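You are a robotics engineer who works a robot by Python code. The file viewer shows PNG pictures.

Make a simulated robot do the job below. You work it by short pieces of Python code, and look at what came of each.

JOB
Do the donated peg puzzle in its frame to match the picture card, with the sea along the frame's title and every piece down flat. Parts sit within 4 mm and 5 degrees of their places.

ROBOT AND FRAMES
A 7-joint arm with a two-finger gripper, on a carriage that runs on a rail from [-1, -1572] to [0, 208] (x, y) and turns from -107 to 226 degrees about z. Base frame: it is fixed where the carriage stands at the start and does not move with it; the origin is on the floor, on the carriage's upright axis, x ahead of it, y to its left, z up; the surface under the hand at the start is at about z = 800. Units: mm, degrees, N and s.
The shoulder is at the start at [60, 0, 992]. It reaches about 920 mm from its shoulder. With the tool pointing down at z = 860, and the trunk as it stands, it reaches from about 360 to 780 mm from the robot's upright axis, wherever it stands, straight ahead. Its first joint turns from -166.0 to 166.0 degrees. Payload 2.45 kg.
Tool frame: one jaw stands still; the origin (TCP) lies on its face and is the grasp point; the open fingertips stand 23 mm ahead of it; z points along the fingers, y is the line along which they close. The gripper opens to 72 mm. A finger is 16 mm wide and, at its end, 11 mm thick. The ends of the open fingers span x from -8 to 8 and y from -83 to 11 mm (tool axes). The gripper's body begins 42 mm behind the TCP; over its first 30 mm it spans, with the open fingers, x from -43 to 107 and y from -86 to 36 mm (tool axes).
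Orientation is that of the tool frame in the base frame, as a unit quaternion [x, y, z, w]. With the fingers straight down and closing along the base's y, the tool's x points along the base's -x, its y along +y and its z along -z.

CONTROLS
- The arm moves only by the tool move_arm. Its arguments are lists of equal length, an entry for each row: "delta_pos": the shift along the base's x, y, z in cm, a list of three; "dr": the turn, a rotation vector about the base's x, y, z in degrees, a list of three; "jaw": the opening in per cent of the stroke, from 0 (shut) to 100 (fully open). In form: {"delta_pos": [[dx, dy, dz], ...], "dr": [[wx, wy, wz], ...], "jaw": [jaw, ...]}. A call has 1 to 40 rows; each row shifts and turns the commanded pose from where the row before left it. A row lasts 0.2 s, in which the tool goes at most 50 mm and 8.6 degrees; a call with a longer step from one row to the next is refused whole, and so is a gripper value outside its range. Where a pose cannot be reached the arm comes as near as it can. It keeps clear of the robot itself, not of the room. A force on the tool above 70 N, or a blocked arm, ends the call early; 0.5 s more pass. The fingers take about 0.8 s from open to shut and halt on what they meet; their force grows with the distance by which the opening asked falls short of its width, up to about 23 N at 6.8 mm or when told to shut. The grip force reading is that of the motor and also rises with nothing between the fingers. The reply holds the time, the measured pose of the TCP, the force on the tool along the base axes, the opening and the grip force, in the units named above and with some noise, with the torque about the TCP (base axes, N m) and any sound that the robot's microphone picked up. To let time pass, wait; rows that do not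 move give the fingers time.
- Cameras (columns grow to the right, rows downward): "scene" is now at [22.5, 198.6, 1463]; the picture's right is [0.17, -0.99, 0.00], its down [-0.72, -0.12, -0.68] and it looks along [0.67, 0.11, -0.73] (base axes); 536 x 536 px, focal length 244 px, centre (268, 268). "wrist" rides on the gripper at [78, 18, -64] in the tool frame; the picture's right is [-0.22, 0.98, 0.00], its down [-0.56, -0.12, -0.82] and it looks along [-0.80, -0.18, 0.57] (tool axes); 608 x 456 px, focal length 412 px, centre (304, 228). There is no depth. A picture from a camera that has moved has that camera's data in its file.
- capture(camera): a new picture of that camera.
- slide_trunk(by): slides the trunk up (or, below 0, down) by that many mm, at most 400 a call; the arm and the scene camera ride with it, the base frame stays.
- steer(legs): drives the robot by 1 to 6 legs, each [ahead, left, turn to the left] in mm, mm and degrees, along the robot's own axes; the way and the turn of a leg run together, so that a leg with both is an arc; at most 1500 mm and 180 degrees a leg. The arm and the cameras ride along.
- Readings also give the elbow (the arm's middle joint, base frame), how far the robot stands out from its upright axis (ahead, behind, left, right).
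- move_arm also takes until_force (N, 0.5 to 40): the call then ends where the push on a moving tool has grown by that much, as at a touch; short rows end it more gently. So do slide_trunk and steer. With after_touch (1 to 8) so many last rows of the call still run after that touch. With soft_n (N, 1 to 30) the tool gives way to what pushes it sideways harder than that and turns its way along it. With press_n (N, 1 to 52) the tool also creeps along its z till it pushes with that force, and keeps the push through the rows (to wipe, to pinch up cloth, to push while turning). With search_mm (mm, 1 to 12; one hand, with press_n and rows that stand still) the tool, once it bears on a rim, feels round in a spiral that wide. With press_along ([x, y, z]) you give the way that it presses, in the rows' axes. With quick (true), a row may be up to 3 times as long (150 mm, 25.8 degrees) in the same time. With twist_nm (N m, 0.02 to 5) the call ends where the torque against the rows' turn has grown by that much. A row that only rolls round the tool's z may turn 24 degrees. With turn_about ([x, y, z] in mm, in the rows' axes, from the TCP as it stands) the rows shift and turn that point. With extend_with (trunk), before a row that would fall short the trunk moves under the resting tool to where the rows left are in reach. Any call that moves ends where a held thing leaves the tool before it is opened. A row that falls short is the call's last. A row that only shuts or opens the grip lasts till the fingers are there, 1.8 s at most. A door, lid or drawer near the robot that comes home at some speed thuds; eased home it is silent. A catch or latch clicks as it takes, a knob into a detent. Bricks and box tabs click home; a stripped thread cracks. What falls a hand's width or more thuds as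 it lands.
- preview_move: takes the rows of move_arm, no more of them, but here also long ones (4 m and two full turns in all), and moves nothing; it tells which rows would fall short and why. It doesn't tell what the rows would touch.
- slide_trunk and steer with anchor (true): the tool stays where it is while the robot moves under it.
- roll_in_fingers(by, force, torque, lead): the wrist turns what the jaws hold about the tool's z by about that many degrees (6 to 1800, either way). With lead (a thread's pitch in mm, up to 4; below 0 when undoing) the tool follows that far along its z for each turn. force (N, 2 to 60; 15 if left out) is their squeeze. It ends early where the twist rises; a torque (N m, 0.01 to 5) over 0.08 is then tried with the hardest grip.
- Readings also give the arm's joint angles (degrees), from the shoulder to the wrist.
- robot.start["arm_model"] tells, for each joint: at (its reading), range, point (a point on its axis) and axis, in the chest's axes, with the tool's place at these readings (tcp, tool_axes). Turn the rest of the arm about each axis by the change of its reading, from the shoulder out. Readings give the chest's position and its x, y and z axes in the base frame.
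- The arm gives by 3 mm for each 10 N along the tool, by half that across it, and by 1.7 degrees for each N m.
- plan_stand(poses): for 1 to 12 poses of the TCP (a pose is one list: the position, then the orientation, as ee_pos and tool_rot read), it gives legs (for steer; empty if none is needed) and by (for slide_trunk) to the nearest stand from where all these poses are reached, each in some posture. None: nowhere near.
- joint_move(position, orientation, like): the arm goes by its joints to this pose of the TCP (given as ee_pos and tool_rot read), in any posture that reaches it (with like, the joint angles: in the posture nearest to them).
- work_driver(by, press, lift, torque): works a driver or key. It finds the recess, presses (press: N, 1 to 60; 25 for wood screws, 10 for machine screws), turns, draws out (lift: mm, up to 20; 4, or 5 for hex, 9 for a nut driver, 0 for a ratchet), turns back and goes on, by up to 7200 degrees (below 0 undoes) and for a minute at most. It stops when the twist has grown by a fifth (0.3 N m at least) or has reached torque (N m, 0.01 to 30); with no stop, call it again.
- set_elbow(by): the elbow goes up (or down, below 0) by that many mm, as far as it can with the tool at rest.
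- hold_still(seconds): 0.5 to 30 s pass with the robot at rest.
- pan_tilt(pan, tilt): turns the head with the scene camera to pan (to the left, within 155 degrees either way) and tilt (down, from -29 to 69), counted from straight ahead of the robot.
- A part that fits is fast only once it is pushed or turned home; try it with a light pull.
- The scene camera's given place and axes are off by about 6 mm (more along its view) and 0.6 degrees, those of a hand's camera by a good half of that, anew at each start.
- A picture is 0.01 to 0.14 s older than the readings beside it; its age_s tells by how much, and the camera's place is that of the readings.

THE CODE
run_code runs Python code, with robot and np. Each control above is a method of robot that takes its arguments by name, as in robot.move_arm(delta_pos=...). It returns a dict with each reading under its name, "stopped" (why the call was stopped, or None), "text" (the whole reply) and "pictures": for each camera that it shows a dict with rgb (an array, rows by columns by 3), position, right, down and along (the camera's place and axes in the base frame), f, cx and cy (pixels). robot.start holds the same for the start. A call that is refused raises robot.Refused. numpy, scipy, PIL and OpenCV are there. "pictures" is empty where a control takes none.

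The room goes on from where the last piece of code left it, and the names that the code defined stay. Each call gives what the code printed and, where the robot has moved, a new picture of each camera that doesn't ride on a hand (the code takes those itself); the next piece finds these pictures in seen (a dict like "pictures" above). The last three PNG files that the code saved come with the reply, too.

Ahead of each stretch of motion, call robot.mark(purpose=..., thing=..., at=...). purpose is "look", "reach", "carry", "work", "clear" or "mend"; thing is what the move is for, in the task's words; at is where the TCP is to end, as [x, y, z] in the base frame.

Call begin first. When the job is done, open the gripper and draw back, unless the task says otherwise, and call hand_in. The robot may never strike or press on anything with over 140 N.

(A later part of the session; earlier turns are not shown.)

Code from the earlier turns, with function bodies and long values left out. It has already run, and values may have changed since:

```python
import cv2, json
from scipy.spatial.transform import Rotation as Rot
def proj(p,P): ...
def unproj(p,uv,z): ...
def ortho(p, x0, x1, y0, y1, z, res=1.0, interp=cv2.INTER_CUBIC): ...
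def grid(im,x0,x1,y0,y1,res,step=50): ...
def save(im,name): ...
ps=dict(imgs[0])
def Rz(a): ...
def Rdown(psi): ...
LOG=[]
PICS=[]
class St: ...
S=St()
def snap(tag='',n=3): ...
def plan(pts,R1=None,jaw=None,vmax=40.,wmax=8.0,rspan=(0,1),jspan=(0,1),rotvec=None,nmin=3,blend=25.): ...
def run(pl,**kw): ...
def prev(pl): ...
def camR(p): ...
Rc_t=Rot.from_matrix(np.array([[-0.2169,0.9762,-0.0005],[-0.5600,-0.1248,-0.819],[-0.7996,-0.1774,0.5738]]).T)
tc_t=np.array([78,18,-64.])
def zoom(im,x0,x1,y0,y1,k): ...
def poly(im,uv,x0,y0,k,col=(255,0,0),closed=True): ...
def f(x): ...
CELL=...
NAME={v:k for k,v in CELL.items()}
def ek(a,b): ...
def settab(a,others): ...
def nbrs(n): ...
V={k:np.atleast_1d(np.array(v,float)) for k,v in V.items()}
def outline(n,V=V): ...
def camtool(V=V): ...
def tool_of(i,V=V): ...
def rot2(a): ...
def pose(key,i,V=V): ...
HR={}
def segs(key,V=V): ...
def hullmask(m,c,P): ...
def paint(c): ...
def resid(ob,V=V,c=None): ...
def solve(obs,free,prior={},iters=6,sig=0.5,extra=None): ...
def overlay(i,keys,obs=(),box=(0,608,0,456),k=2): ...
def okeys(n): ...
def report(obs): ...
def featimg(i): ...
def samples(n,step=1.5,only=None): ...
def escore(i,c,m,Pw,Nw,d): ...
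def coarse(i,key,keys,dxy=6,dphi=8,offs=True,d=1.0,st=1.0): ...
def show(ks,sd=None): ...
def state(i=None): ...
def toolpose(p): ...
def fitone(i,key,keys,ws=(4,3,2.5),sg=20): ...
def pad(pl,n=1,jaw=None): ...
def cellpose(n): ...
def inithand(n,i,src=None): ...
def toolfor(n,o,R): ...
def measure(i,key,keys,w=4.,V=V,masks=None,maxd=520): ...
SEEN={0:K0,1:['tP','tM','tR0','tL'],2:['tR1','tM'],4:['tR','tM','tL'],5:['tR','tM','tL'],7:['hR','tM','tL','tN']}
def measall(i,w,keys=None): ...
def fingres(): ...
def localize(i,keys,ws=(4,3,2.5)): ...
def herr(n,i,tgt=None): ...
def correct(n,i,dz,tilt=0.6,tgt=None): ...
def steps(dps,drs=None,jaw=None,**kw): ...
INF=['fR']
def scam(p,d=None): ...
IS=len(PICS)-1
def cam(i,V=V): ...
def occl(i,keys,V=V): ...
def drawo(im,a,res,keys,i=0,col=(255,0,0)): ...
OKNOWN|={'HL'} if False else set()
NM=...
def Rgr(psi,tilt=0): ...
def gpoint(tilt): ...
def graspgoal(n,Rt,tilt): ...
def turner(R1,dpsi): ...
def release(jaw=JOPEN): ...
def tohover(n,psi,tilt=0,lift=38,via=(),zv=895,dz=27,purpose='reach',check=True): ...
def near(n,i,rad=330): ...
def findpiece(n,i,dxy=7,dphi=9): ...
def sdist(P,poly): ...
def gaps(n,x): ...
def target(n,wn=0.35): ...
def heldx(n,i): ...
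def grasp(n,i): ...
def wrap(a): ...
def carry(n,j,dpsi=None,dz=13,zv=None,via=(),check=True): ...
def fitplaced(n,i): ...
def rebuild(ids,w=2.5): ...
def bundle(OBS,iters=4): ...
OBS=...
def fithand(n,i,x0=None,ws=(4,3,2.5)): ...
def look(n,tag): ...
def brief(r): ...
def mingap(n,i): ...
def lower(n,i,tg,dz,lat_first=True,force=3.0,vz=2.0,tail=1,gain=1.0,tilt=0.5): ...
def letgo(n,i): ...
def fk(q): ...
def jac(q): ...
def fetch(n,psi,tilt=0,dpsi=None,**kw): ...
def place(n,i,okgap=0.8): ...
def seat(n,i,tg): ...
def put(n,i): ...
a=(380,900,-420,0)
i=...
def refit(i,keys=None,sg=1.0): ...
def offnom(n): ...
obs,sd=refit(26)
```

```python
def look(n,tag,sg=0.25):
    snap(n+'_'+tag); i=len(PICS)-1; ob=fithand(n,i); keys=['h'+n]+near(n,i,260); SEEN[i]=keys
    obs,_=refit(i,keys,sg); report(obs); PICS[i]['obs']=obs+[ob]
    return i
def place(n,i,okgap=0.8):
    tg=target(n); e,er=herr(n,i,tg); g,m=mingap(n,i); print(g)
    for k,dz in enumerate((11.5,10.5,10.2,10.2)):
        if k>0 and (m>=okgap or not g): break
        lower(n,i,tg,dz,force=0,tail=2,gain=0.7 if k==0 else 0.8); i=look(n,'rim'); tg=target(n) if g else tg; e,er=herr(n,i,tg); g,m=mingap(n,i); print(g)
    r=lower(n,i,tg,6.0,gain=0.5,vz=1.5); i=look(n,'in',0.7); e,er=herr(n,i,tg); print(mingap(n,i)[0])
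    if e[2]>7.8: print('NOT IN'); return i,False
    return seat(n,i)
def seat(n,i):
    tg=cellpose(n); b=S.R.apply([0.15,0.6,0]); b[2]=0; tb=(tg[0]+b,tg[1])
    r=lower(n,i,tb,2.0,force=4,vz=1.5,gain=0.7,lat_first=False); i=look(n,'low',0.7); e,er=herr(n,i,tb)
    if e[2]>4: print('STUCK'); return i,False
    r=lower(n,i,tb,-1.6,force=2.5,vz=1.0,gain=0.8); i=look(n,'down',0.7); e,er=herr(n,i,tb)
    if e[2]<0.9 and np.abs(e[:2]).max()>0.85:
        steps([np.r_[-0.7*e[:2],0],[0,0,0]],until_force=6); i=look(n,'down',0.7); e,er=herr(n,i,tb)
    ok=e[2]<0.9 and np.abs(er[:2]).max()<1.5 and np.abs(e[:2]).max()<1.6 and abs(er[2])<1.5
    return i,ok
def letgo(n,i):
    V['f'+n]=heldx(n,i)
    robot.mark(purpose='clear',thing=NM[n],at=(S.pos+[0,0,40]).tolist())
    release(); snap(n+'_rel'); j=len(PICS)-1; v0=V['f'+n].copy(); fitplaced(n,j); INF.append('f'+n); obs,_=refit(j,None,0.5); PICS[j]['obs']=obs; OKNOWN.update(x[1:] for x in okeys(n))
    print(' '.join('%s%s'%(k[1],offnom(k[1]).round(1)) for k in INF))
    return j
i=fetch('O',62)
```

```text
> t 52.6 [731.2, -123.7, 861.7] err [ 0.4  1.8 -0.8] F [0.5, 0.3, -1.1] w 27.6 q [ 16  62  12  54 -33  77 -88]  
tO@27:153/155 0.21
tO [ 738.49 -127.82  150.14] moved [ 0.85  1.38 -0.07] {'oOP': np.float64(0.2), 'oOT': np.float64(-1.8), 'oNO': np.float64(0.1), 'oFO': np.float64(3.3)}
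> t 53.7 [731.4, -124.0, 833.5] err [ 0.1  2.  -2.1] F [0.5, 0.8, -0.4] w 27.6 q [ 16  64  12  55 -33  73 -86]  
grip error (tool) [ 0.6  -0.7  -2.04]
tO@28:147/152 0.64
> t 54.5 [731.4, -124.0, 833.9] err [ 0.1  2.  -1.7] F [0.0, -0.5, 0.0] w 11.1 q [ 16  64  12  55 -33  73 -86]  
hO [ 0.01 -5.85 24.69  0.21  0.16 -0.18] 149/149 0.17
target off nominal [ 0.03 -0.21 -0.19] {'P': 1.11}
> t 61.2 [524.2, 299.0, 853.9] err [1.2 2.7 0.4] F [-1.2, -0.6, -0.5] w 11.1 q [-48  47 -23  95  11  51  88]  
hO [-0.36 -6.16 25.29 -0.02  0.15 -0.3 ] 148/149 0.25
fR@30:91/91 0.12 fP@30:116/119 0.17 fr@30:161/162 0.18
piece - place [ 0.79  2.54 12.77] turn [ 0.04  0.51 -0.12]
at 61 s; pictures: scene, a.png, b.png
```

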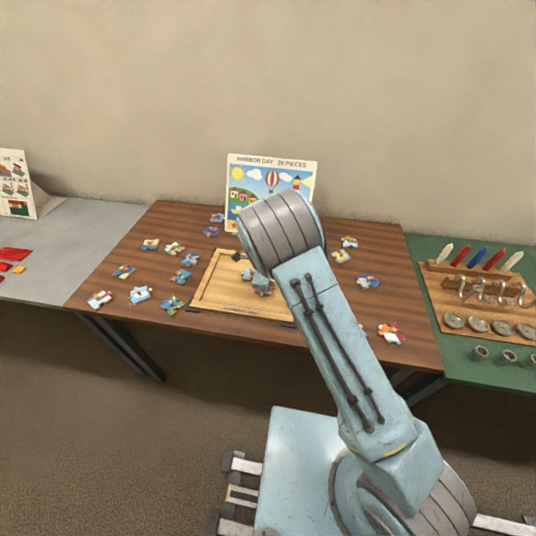

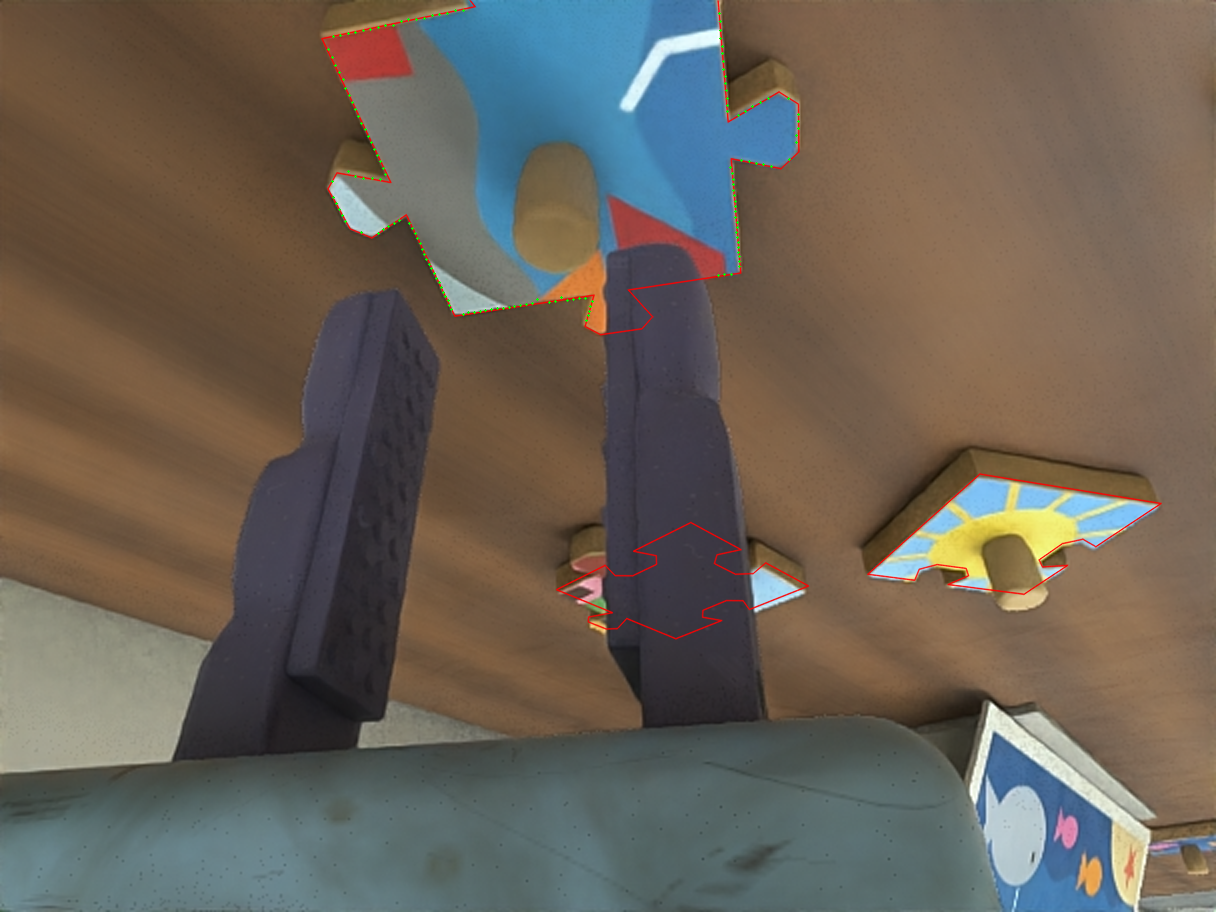

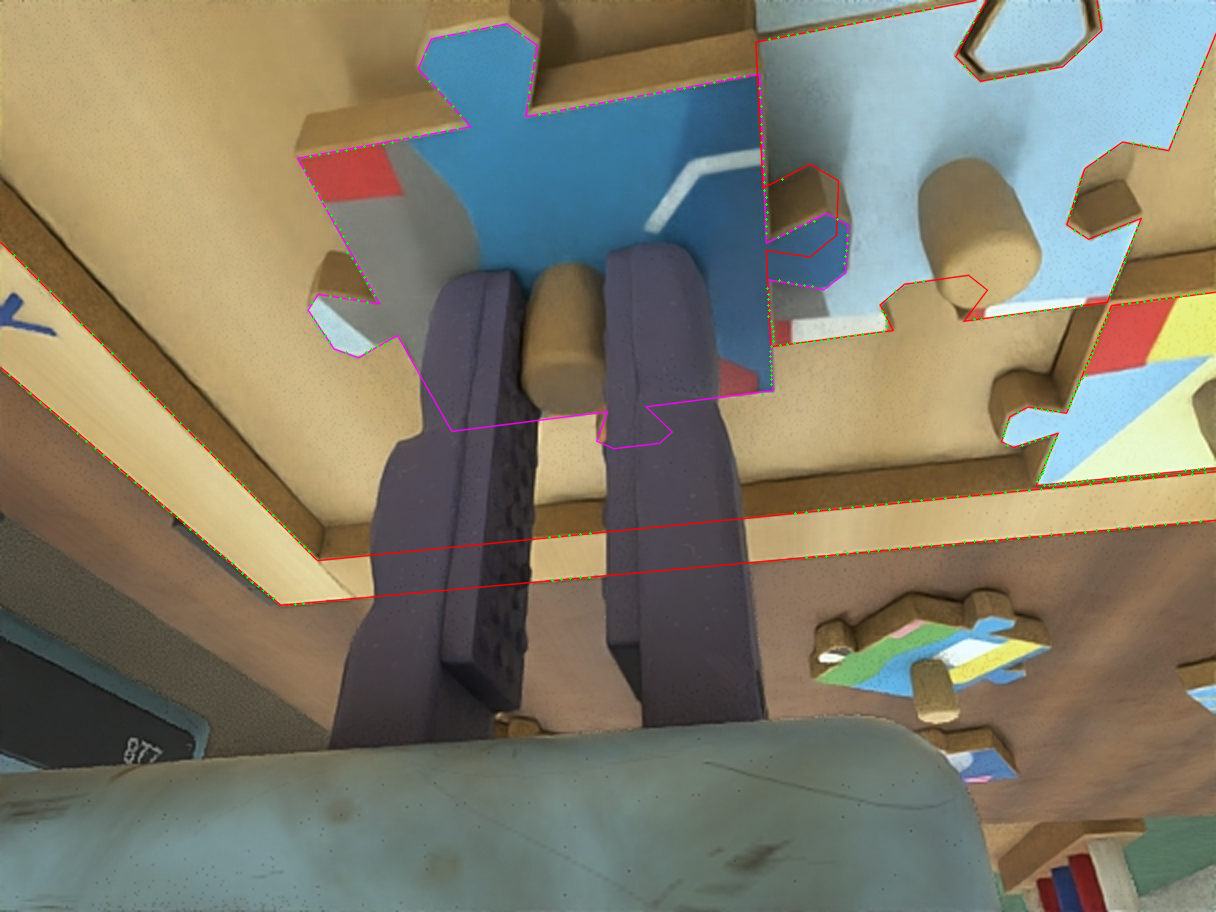

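```python
src=np.float32([[195+313/9,145+171/9],[195+1062/9,145+244/9],[195+968/9,145+853/9],[195+277/9,145+757/9]])-0.5
K_=3
Hm=cv2.getPerspectiveTransform(src,np.float32([[0,0],[280*K_,0],[280*K_,224*K_],[0,224*K_]])+20*K_)
CARD=cv2.warpPerspective(ps['rgb'],Hm,(320*K_,264*K_),flags=cv2.INTER_CUBIC)
def cardcell(n,h=42):
    r,c=CELL[n]; y=int((20+56*r+28)*K_); x=int((20+56*c+28)*K_); return CARD[y-h*K_:y+h*K_,x-h*K_:x+h*K_].copy()
def crop(key,i,h=42):
    o,R=pose(key,i); g=(h*K_-0.5-np.arange(2*h*K_))/K_; X,Y=np.meshgrid(g,g,indexing='ij')
    P=o+np.stack([X,Y,0*X],-1)@R.T; c=cam(i); uv=proj(c,P).astype(np.float32)
    return cv2.remap(c['rgb'],uv[...,0],uv[...,1],cv2.INTER_CUBIC)
def ol(im,n,h=42):
    q=outline(n)[0]; poly(im,np.c_[(h-q[:,1])*K_,(h-q[:,0])*K_],0,0,1,(255,0,0)); return im
# the piece in the hand, relabelled
HR['hO']=HR['hO']*Rot.from_rotvec(np.radians(V['hO'][3:6]))*Rz(180); V['hO'][3:]=0
a_,b_=V['oOT'][0],V['oFO'][0]; V['oOT'][:]=-b_; V['oFO'][:]=-a_; V['oNO'][:]=-0.2; V['oOP'][:]=-0.1; V['tO'][2]-=180
rows=[]
for r in range(4):
    row=[]
    for c in range(5):
        n=NAME[(r,c)]; im=crop('t'+n,IS) if n not in 'OR' else (crop('tO',27) if n=='O' else crop('tR',4))
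        row.append(ol(im,n))
    rows.append(np.hstack(row))
save(np.vstack(rows),'a.png')
save(np.vstack([np.hstack([ol(cardcell(NAME[(r,c)]),NAME[(r,c)]) for c in range(5)]) for r in range(4)]),'b.png')
```

```text
at 61 s; pictures: a.png, b.png
```

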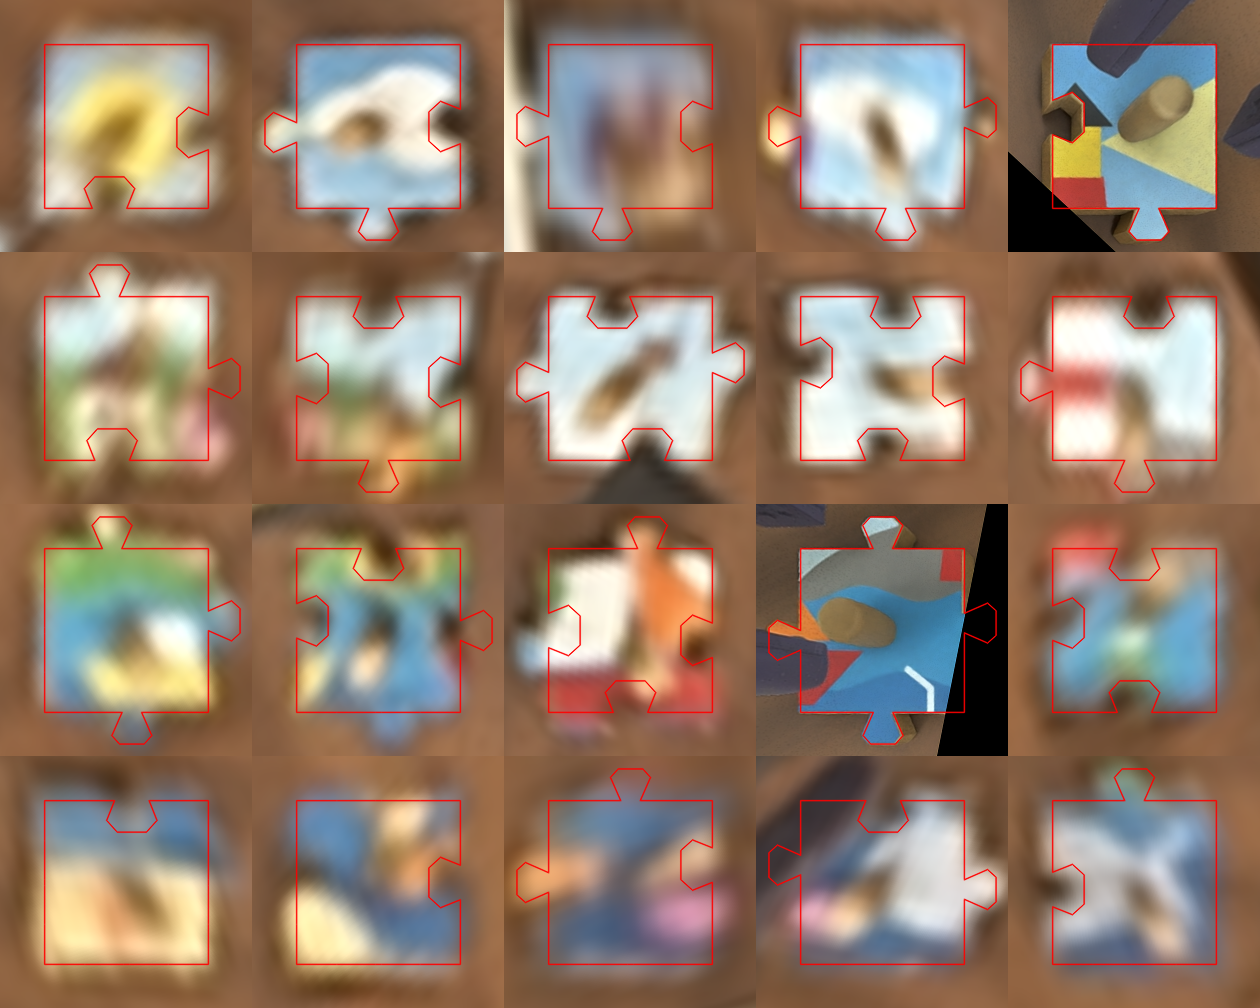

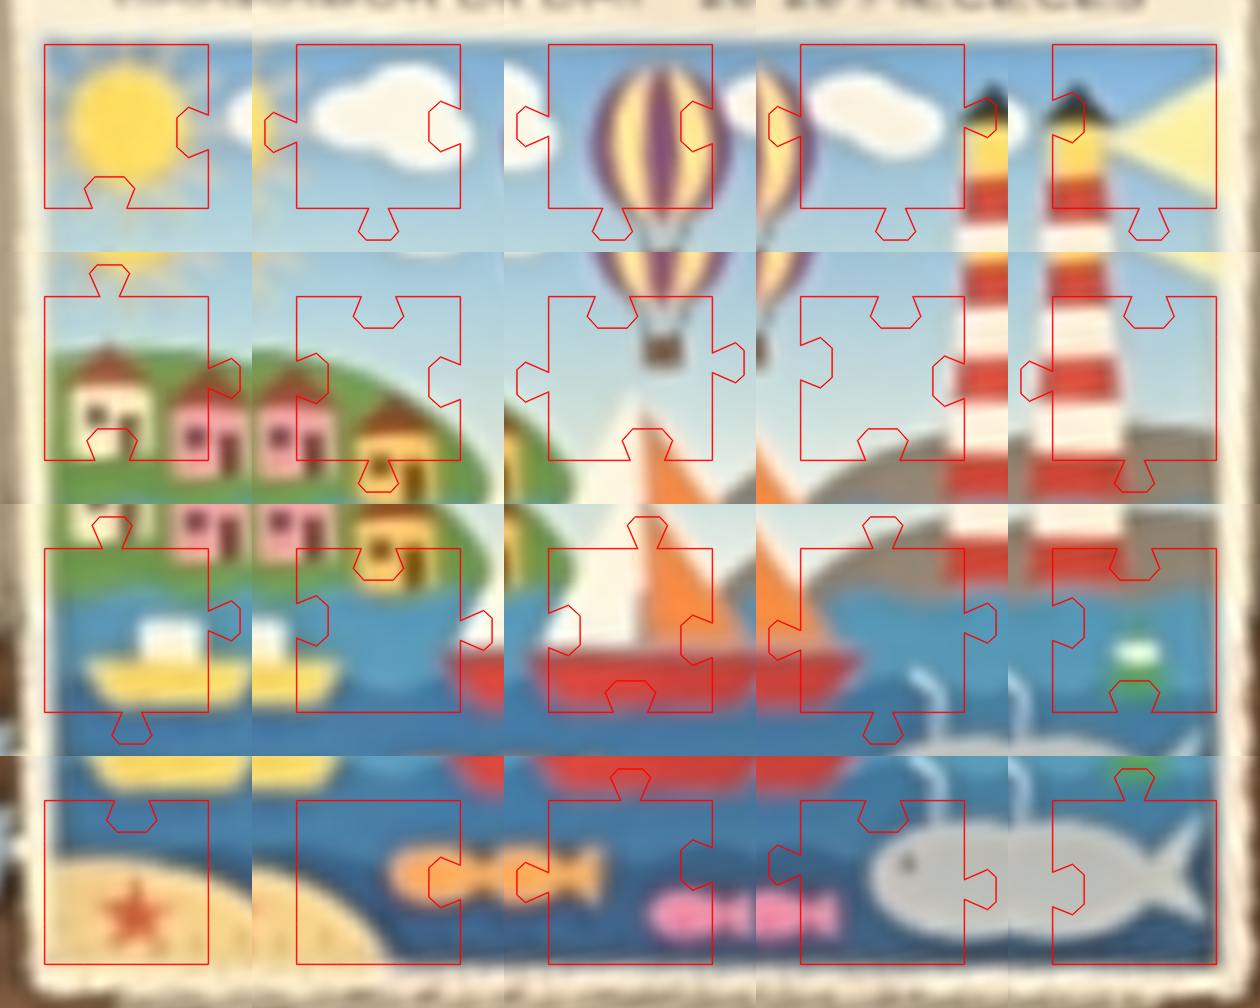

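```python
settab('T','I'); settab('I','G'); settab('C','G')
o,R=target('O'); ta,Ra=tool_of(i); oh,Rh=pose('hO',i); d0=(R.as_rotvec(degrees=True)[2]-heldx('O',i)[2])%360; print(d0)
n=28; tt=np.linspace(0,1,n+1); a_=0.15; v=1/(1-a_); u=np.where(tt<a_,0.5*v*tt*tt/a_,np.where(tt>1-a_,1-0.5*v*(1-tt)**2/a_,v*(tt-a_/2)))
X=np.array([oh+(o+[0,0,14]-oh)*x+[0,0,9*min(1,np.sin(np.pi*y)*2.5)]-Rz(d0*x).apply(oh-ta) for x,y in zip(u,tt)])
X[1:]+=np.linspace(0,1,n)[:,None]*(ta-S.pos)*[1,1,0]
D=np.r_[np.diff(X,axis=0),np.zeros((2,3))]; W=np.r_[np.c_[np.zeros((n,2)),np.diff(u)*d0],np.zeros((2,3))]
print(robot.preview_move(delta_pos=(D/10).tolist(),dr=W.tolist(),jaw=[0]*len(D))['text'])
robot.mark(purpose='mend',thing=NM['O'],at=X[-1].tolist())
r=steps(D,W); S.psi+=d0
i=look('O','above'); herr('O',i)
save(overlay(i,SEEN[i]+['fr'],PICS[i]['obs']),'b.png')
```

```text
target off nominal [-0.05 -0.27 -0.24] {'P': 1.1}
179.88451450779192
every row is in reach
> t 67.3 [512.3, 297.3, 855.5] err [1.1 1.7 0.8] F [-0.8, 0.0, 0.0] w 11.1 q [-19  45  22  97 -36  50 -52]  
hO [-0.2  -6.09 24.96  0.1  -0.   -0.04] 135/149 0.19
fP@31:125/125 0.15 fQ@31:89/94 0.21 fr@31:303/303 0.15
piece - place [ 0.75  0.51 15.12] turn [-0.05 -0.28 -0.38]
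at 67 s; pictures: scene, b.png
```

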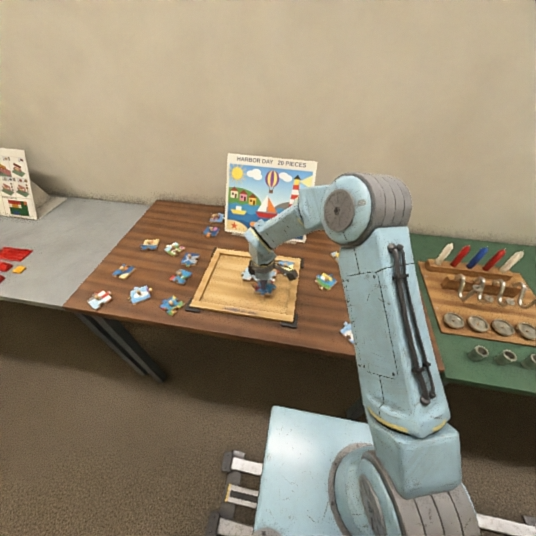

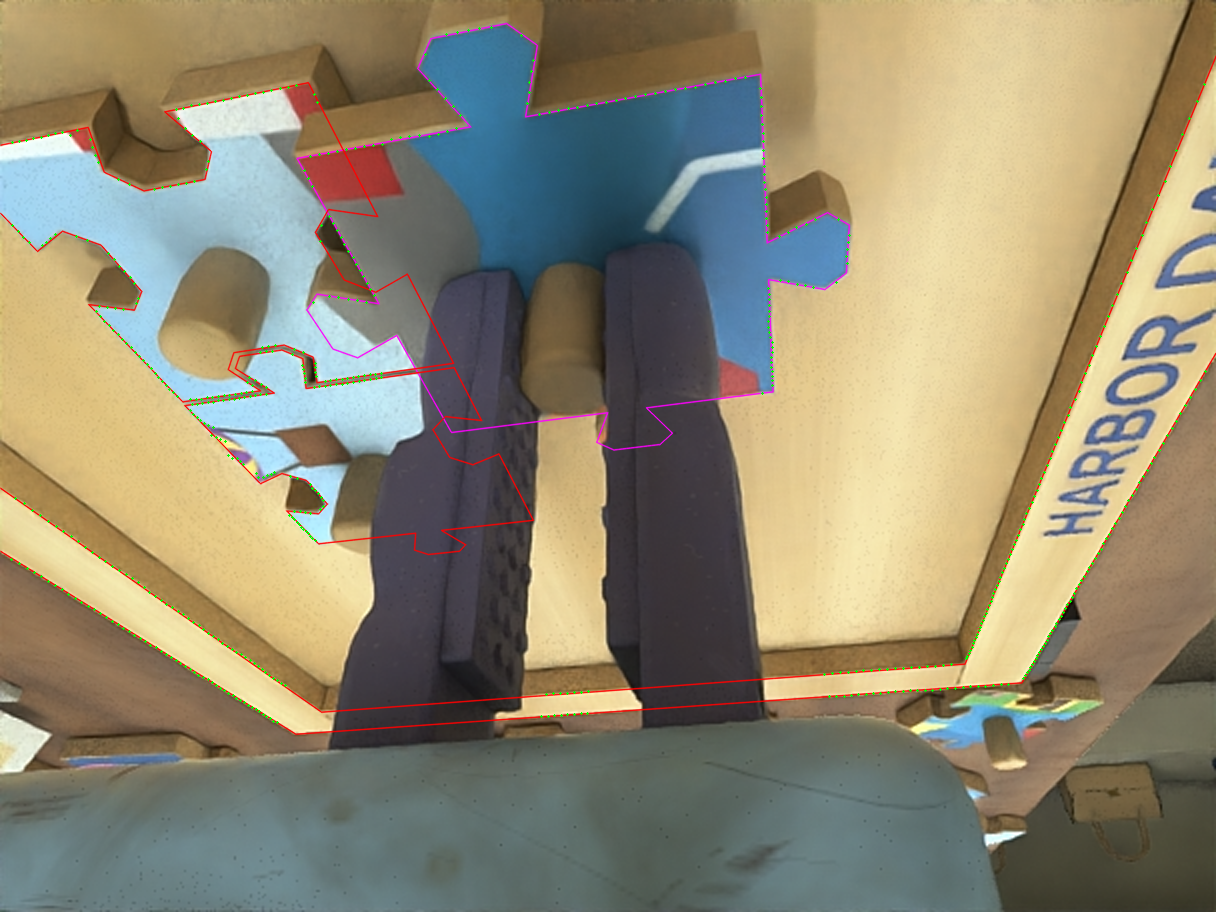

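```python
H0={}
def trackhand(n,i):
    k='h'+n; H0.setdefault(k,V[k].copy()); V[k]=H0[k].copy()
    ob=measure(i,k,[k],3.0); m=np.median(np.abs(resid(ob))) if ob else 9
    if m>0.38 or len(ob['si'])<0.6*ob['n0']:
        print('piece moved in the fingers?',round(m,2),H0[k]); 
        for w in (6,4,3,2.5):
            ob=measure(i,k,[k],w); solve([ob],{k:[1,1,1,2,2,2]},{k:H0[k]})
        print('   now',V[k],np.median(np.abs(resid(ob)))); H0[k]=V[k].copy()
    else: solve([ob],{k:[0.06,0.06,0.05,0.1,0.1,0.1]},{k:H0[k]})
    return ob
def look(n,tag,sg=0.25):
    snap(n+'_'+tag); i=len(PICS)-1; ob=trackhand(n,i); keys=['h'+n]+near(n,i,260); SEEN[i]=keys
    obs,_=refit(i,keys,sg); PICS[i]['obs']=obs+[ob]
    if max(np.median(np.abs(resid(o))) for o in obs+[ob])>0.35: report(obs+[ob])
    return i
V['hO']=np.array([-0.1,-6.0,24.85,0.1,0,-0.04]); H0['hO']=V['hO'].copy()
i,ok=put('O',i)
```

```text
target off nominal [ 0.03 -0.26 -0.22] {'P': 1.09}
piece - place [ 0.64  0.66 15.24] turn [-0.05 -0.27 -0.15]
{'P': 0.72}
> t 68.4 [511.3, 297.8, 852.4] err [0.5 2.7 1.4] F [0.0, 0.6, 0.3] w 11.1 q [-19  45  22  97 -36  49 -52]  
target off nominal [ 0.03 -0.23 -0.2 ] {'P': 1.1}
piece - place [-0.02  0.62 12.53] turn [-0.03 -0.31 -0.24]
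{'P': 0.66}
> t 69.6 [512.1, 295.5, 851.4] err [1.3 0.9 2.4] F [-0.3, -0.3, -0.4] w 11.1 q [-19  45  22  98 -36  49 -52]  
target off nominal [ 0.04 -0.22 -0.21] {'P': 1.1}
piece - place [-0.5  -0.3  10.87] turn [-0.03 -0.31  0.24]
{'P': 1.04}
> t 71.2 [511.8, 296.8, 845.7] err [0.7 2.1 1.5] F [0.1, -0.4, -0.4] w 11.1 q [-19  46  22  97 -36  49 -52]  
piece - place [-0.3   0.15  5.28] turn [-0.14  0.17 -0.26]
{'P': 1.1}
> t 72.5 [511.7, 296.4, 841.3] err [0.8 1.8 0.4] F [0.0, 0.3, 0.1] w 11.1 q [-19  46  22  97 -36  48 -52]  
piece - place [-0.23  0.02  2.07] turn [-0.12  0.19  0.05]
> t 73.7 [510.7, 297.5, 840.6] err [-0.3  2.9  3.4] F [0.0, -0.6, 0.6] w 11.1 q [-19  46  22  98 -36  48 -52] stopped in row 4: the force on the tool  
piece - place [0.02 0.37 0.56] turn [ 0.17 -0.04  0.06]
> t 74.3 [510.7, 297.5, 840.5] err [-0.3  2.9 -0.1] F [-0.2, -0.3, -1.0] w 27.2 q [-19  46  22  98 -36  47 -52]  
fO@37:145/145 0.31 fP@37:95/96 0.22 fQ@37:89/94 0.29 fr@37:193/193 0.21
O lies off nominal by [0.36 0.54 0.16] shift at release (tool) [-0.31 -0.94 -0.01] {'P': 0.94}
R[-0.1 -0.1 -0. ] P[ 0.2  0.  -0.4] Q[ 0.6 -0.3 -0.1] O[0.1 0.6 0.2]
at 74 s; pictures: scene, c.png
```

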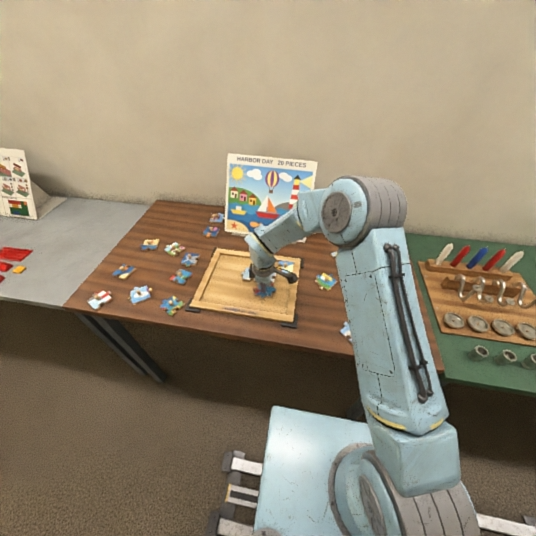

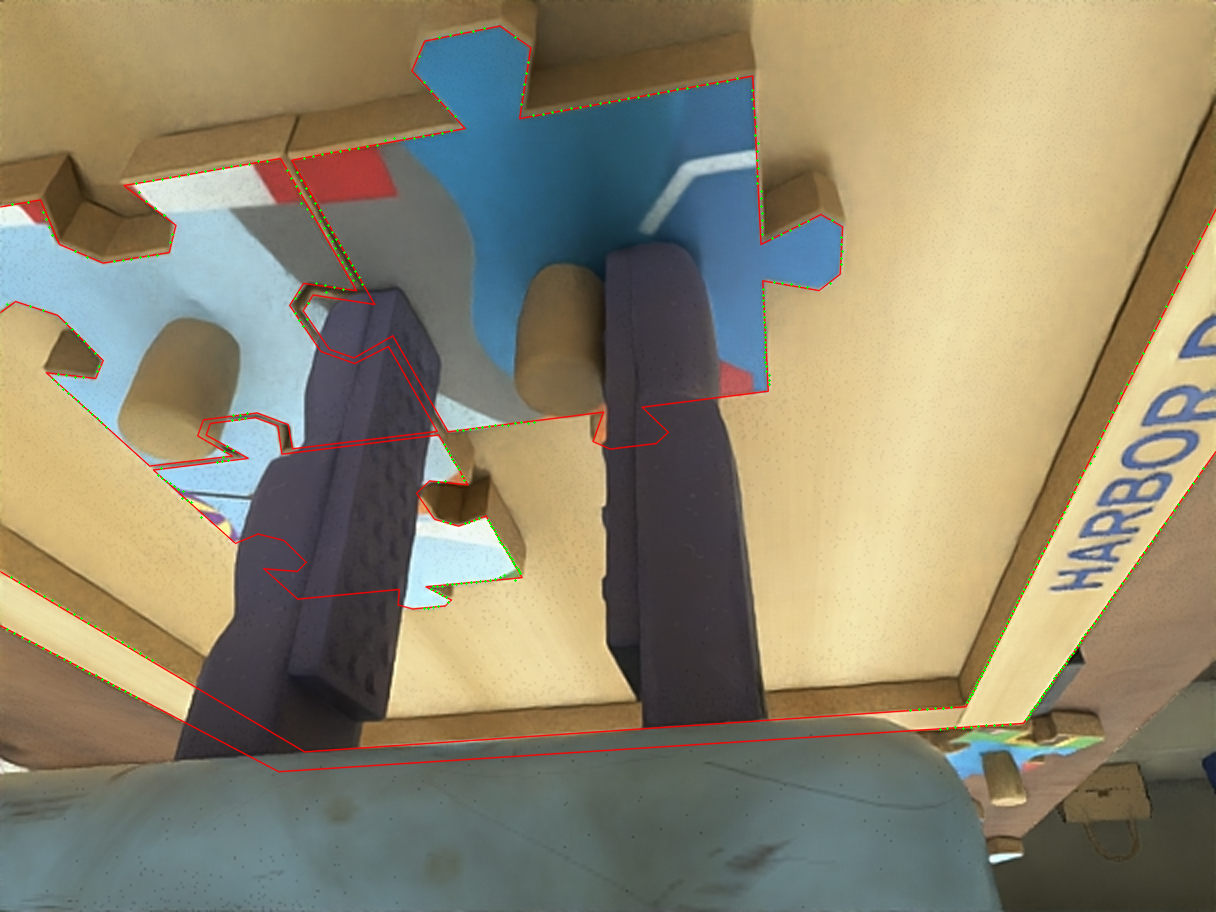

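```python
CAL={}
def addcal(i):
    ks=[]
    for k in SEEN[i]:
        if k[0]=='f' : kk=k[:2]+str(i); V[kk]=V[k].copy(); ks.append(kk)
        elif k[0]=='h': kk=k[:2]+str(i); V[kk]=V[k].copy(); HR[kk]=HR[k]; ks.append(kk)
        else: ks.append(k)
    CAL[i]=ks
for i_ in (11,15,18,26,31,37): addcal(i_)
for i_ in (0,1,2,4,5,7,12): CAL[i_]=SEEN[i_]
CAL[0]=['tP','tM','tQ','tN','tL']
def recal(reps=2):
    global OBS
    for w in (4,2.5)[-reps:]:
        OBS=[o for i in CAL for o in measall(i,w,CAL[i])]; sd=bundle(OBS,3)
    show(['he','zt','dzp','a','tab','soc','fr','fd'],sd); return sd
f0=V['fr'].copy(); sd=recal()
report([o for o in OBS if o['i'] in(26,37)])
for n in 'POQ': V['f'+n]=V['f'+n+'37'].copy()
V['fR']=V['fR18'].copy()
print(' '.join('%s%s'%(k[1],offnom(k[1]).round(2)) for k in INF))
print({k:round(V[k][0],2) for k in V if k[0]=='o'})
```

```text
he [-0.57 -1.97  2.78  0.73  0.11 -0.03] [0.24 0.19 0.3  0.   0.   0.  ]
zt [809.38] [0.31]
dzp [-0.14] [0.13]
a [27.28] [0.04]
tab [ 3.25  6.6   7.75  4.09 10.56] [0.08 0.26 0.59 0.78 0.04]
soc [ 5.78  8.49  6.44  4.85 10.53] [0.08 0.08 0.15 0.18 0.04]
fr [545.4  352.08  -0.1  815.18] [0.25 0.27 0.07 0.3 ]
fd [112.4  140.52  21.8    9.  ] [0.15 0.17 0.05 0.  ]
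fQ26@26:153/161 0.14 fP26@26:71/71 0.09 fr@26:167/168 0.21 fO37@37:143/144 0.20 fP37@37:95/95 0.17 fQ37@37:84/92 0.15 fr@37:193/193 0.14
R[-0.46 -0.19 -0.14] P[ 0.13  1.08 -0.38] Q[0.47 0.66 0.01] O[0.16 1.62 0.16]
{'oDL': np.float64(5.74), 'oHL': np.float64(-1.96), 'oHK': np.float64(0.0), 'oAH': np.float64(0.0), 'oAQ': np.float64(5.88), 'oAS': np.float64(0.0), 'oPS': np.float64(-4.44), 'oRS': np.float64(2.98), 'oJR': np.float64(-4.82), 'oDM': np.float64(4.85), 'oDK': np.float64(0.0), 'oIK': np.float64(0.0), 'oKQ': np.float64(-1.25), 'oQT': np.float64(-5.66), 'oPQ': np.float64(5.23), 'oOP': np.float64(0.05), 'oJP': np.float64(-0.75), 'oFJ': np.float64(0.0), 'oCM': np.float64(-1.77), 'oIM': np.float64(3.17), 'oGI': np.float64(0.0), 'oIT': np.float64(0.0), 'oBT': np.float64(0.0), 'oOT': np.float64(-3.3), 'oNO': np.float64(-0.36), 'oFO': np.float64(2.44), 'oEF': np.float64(0.0), 'oCG': np.float64(0.0), 'oBG': np.float64(0.0), 'oBN': np.float64(5.8), 'oEN': np.float64(-2.24)}
at 74 s; pictures: none, as the robot has not moved
```

```python
for n in 'POQ': V['f'+n][1]-=0.7
S.pos[:2]+=[0.3,1.8]
def fetch(n,psi,tilt=0,dpsi=None,**kw):
    i=tohover(n,psi,tilt,**kw); ob,ok=findpiece(n,i)
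    im=overlay(i,SEEN[i]+['fr'],[ob]); im[-252:,:504]=np.hstack([ol(crop('t'+n,i),n),ol(cardcell(n),n)]); save(im,'a.png')
    if not ok: raise RuntimeError('fit at hover')
    return getit(n,i,dpsi)
def getit(n,i,dpsi=None,**kw):
    j=grasp(n,i); H0['h'+n]=V['h'+n].copy(); print({x:round(V[x][0],1) for x in okeys(n)})
    i=carry(n,j,dpsi,dz=14,**kw); herr(n,i)
    save(overlay(i,SEEN[i]+['fr'],PICS[i]['obs']),'b.png'); return i
i=fetch('T',80)
```

```text
> t 77.8 [420.6, -90.6, 862.6] err [-0.7  0.  -0.1] F [-0.4, 0.7, 0.6] w 27.2 q [ 30  29  19 132 -30  26 -78]  
tT@38:140/141 0.24
tT [430.94 -97.21 112.38] moved [ 1.94 -5.21  4.38] {'oQT': np.float64(-5.7), 'oIT': np.float64(-0.4), 'oBT': np.float64(3.8), 'oOT': np.float64(-3.3)}
> t 79.1 [423.9, -95.2, 834.2] err [-0.1  0.7 -1.7] F [-0.2, 1.0, -0.1] w 27.2 q [ 27  33  15 132 -32  21 -74]  
grip error (tool) [ 0.83  0.09 -1.49]
tT@39:160/162 0.62
> t 79.9 [424.0, -95.2, 834.2] err [-0.   0.7 -1.7] F [0.5, 1.2, 0.0] w 11.2 q [ 27  33  15 132 -32  21 -74]  
hT [ 0.08 -6.03 25.44  0.33 -0.16  0.13] 143/143 0.20
{'oQT': np.float64(-5.7), 'oIT': np.float64(-0.3), 'oBT': np.float64(4.1), 'oOT': np.float64(-3.3)}
target off nominal [ 0.1   0.74 -0.27] {'Q': 0.98, 'O': 1.07}
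> t 85.2 [521.7, 358.0, 854.0] err [ 0.9  0.1 -0.5] F [0.1, -0.2, 0.3] w 11.2 q [-43  48  -8  87  -5  53  50]  
fR@41:12/12 0.36 fQ@41:82/82 0.14 fO@41:90/90 0.32 fr@41:152/153 0.16 hT@41:107/143 0.36
piece - place [ 1.01  3.06 13.37] turn [ 0.67 -0.19 -0.06]
at 85 s; pictures: scene, a.png, b.png
```

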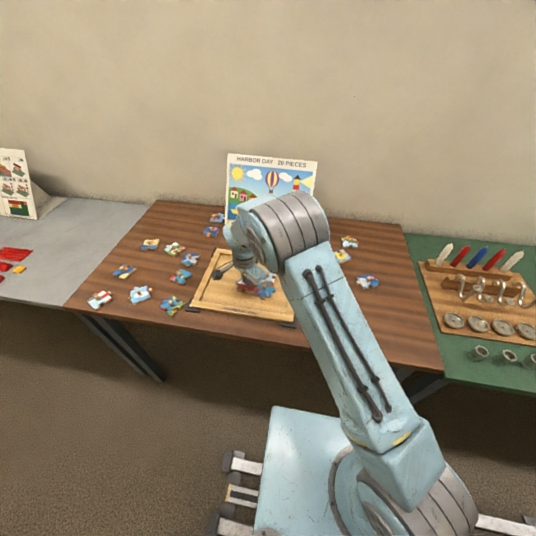

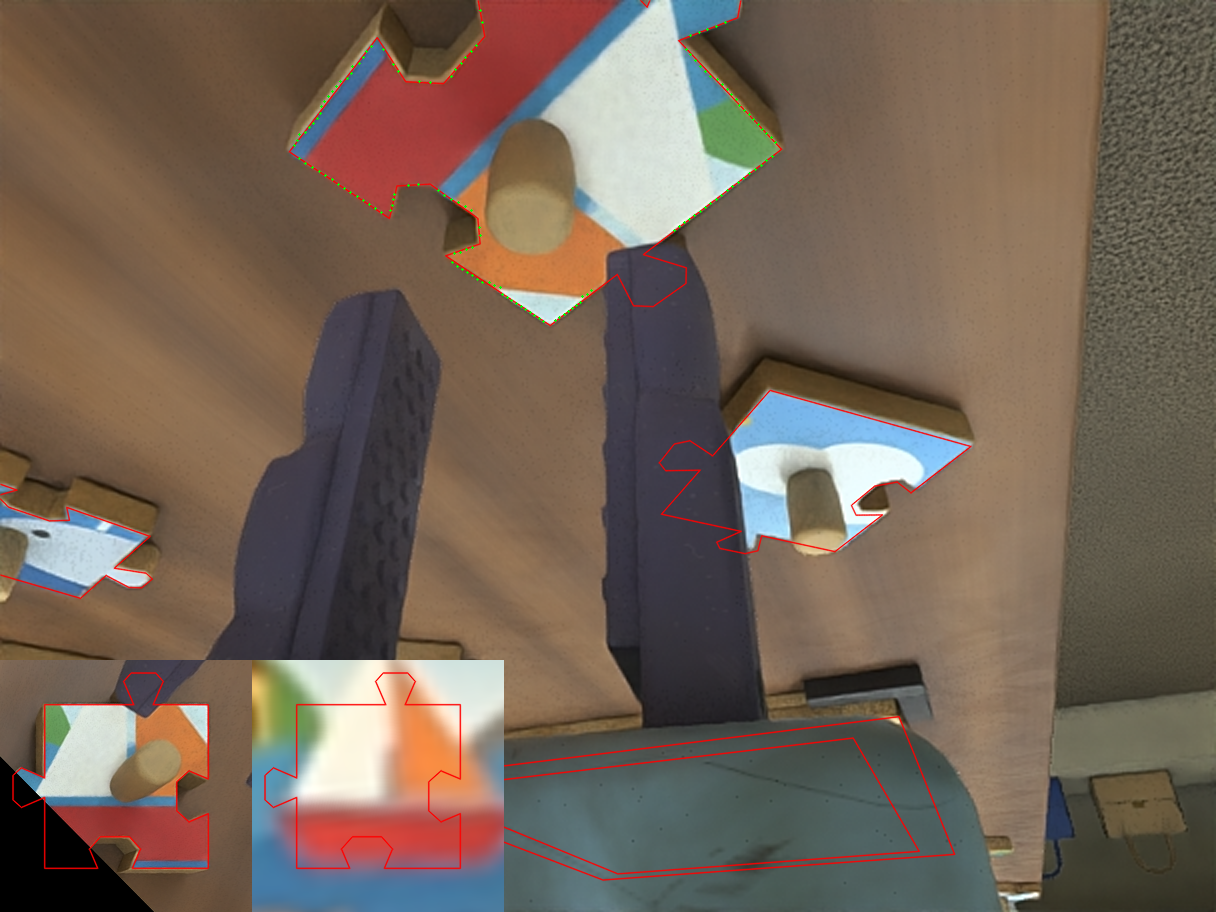

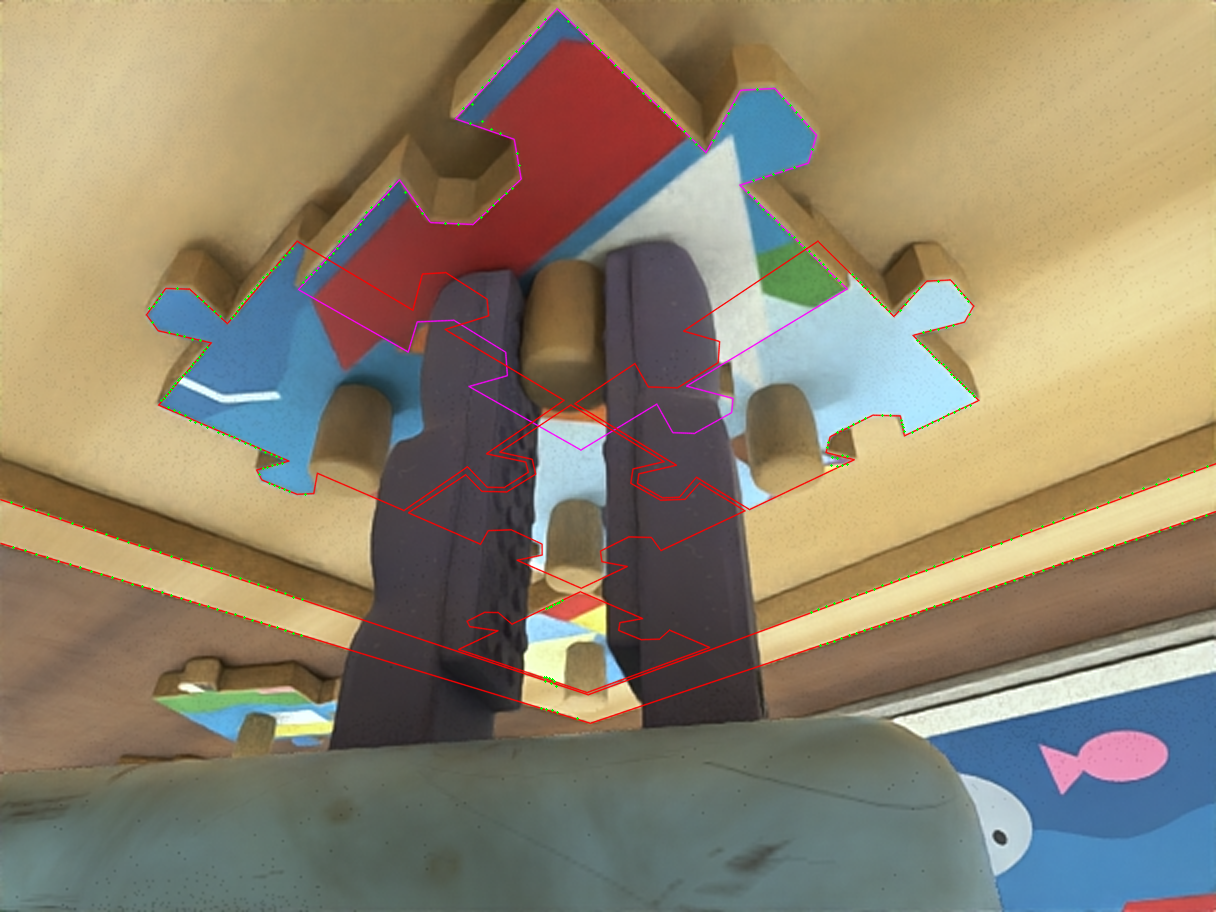

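```python
GRIP={}
def setgrip(n,j):
    k='h'+n; H0[k]=V[k].copy(); ob=measure(j,k,[k],2.5); r=resid(ob)
    GRIP[k]=(V[k].copy(),{(s,round(f,4)):x for s,f,x in zip(ob['si'],ob['fr'][:,0],r)},{x:V[x].copy() for x in okeys(n)})
def trackhand(n,i):
    k='h'+n; v0,ref,offs=GRIP[k]; V[k]=H0[k].copy()
    for x in offs: V[x]=offs[x].copy()
    for w,sg in ((4,None),(2.5,None)):
        ob=measure(i,k,[k],w); ks=[(s,round(f,4)) for s,f in zip(ob['si'],ob['fr'][:,0])]; g=np.array([x in ref and abs(ref[x])<1 for x in ks])
        r0=np.array([ref.get(x,0) for x in ks]); ob['uv']=ob['uv']+r0[:,None]*ob['nv']
        for f in('si','fr','nv','uv'): ob[f]=ob[f][g]
        m=np.median(np.abs(resid(ob)))
        solve([ob],{k:[0.08,0.08,0.05,0.15,0.15,0.3] if m<0.3 else [0.7,0.3,0.5,2,2,2]},{k:H0[k]},sig=0.4)
    d=V[k]-H0[k]
    if np.abs(d[:3]).max()>0.15 or np.abs(d[3:]).max()>0.35: print('in-hand change',d,'res',round(float(np.median(np.abs(resid(ob)))),2),len(ob['si']))
    if m>=0.3 or np.abs(d[:3]).max()>0.3 or np.abs(d[3:]).max()>0.6: H0[k]=V[k].copy()
    return ob
def getit(n,i,dpsi=None,**kw):
    j=grasp(n,i); setgrip(n,j); print({x:float(round(V[x][0],1)) for x in okeys(n)})
    i=carry(n,j,dpsi,dz=14,**kw); herr(n,i)
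    save(overlay(i,SEEN[i]+['fr'],PICS[i]['obs']),'b.png'); return i
V['hT']=H0['hT'].copy(); setgrip('T',40); ob=trackhand('T',41); print(V['hT'],H0['hT']); report([ob])
d=np.abs(PICS[40]['rgb'].astype(int)-PICS[41]['rgb']).astype(np.uint8)
save(np.vstack([zoom(PICS[40]['rgb'],130,450,0,190,3),zoom(PICS[41]['rgb'],130,450,0,190,3)]),'a.png')
if np.abs(V['hT']-GRIP['hT'][0]).max()<0.8: i,ok=put('T',41)
```

```text
[ 0.08 -6.03 25.44  0.32 -0.16  0.14] [ 0.08 -6.03 25.44  0.33 -0.16  0.13]
hT@41:104/143 0.16
target off nominal [ 0.07  0.51 -0.19] {'Q': 1.03, 'O': 1.19}
piece - place [ 0.95  2.54 13.37] turn [ 0.67 -0.18  0.1 ]
{'Q': -1.19, 'O': -0.27}
> t 86.1 [519.8, 356.3, 853.5] err [-0.3  0.1  0.9] F [-0.1, -0.4, -0.8] w 11.2 q [-43  48  -9  88  -5  52  51]  
fR@42:20/21 0.27 fP@42:7/8 0.41 fQ@42:87/87 0.13 fO@42:85/87 0.22 fr@42:156/157 0.20 hT@42:104/143 0.16
target off nominal [ 0.04  0.4  -0.15] {'Q': 1.08, 'O': 1.25}
piece - place [-1.17  0.4  12.38] turn [ 0.22 -0.28 -0.37]
{'Q': 0.47, 'O': 0.48}
> t 87.0 [521.8, 355.7, 849.2] err [ 0.7 -0.3 -1.5] F [0.3, 0.2, 0.6] w 11.2 q [-43  48  -9  87  -5  53  50]  
target off nominal [ 0.08  0.32 -0.22] {'Q': 1.03, 'O': 1.26}
piece - place [0.45 0.18 9.7 ] turn [0.13 0.2  0.2 ]
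{'Q': 0.92, 'O': 1.1}
> t 88.2 [521.1, 357.2, 847.3] err [0.2 1.3 0.3] F [0.0, -0.3, -0.4] w 11.2 q [-43  49  -9  87  -5  53  50]  
piece - place [0.57 0.13 6.8 ] turn [0.12 0.2  0.14]
{'Q': 0.87, 'O': 1.07}
> t 89.6 [520.1, 356.0, 842.1] err [-0.4 -0.  -0.1] F [0.2, -0.5, -0.3] w 11.2 q [-43  49  -8  87  -5  52  50]  
piece - place [-0.33 -1.12  1.93] turn [ 0.14  0.32 -0.01]
> t 91.0 [520.2, 357.0, 841.2] err [-0.5  0.1  2.5] F [-0.4, -0.4, 0.9] w 11.2 q [-44  49  -9  87  -5  52  51] stopped in row 5: the force on the tool  
piece - place [ 0.5  -0.2   0.16] turn [-0.22 -0.17 -0.09]
> t 91.6 [520.2, 357.1, 841.2] err [-0.5  0.2  0. ] F [-0.2, -0.1, -0.7] w 27.3 q [-44  49  -9  87  -5  52  51]  
fT@47:158/161 0.26 fR@47:70/72 0.27 fP@47:82/85 0.16 fQ@47:105/105 0.15 fO@47:146/150 0.23 fr@47:148/148 0.27
T lies off nominal by [ 0.37 -0.34 -0.06] shift at release (tool) [-0.12 -0.78  0.01] {'Q': 1.32, 'O': 1.35}
R[-0.  -0.1 -0.3] P[ 0.3 -0.7 -0.6] Q[ 0.9 -0.4 -0.9] O[ 0.2 -0.6  0.1] T[ 0.5 -0.3 -0.1]
at 92 s; pictures: scene, a.png, c.png
```

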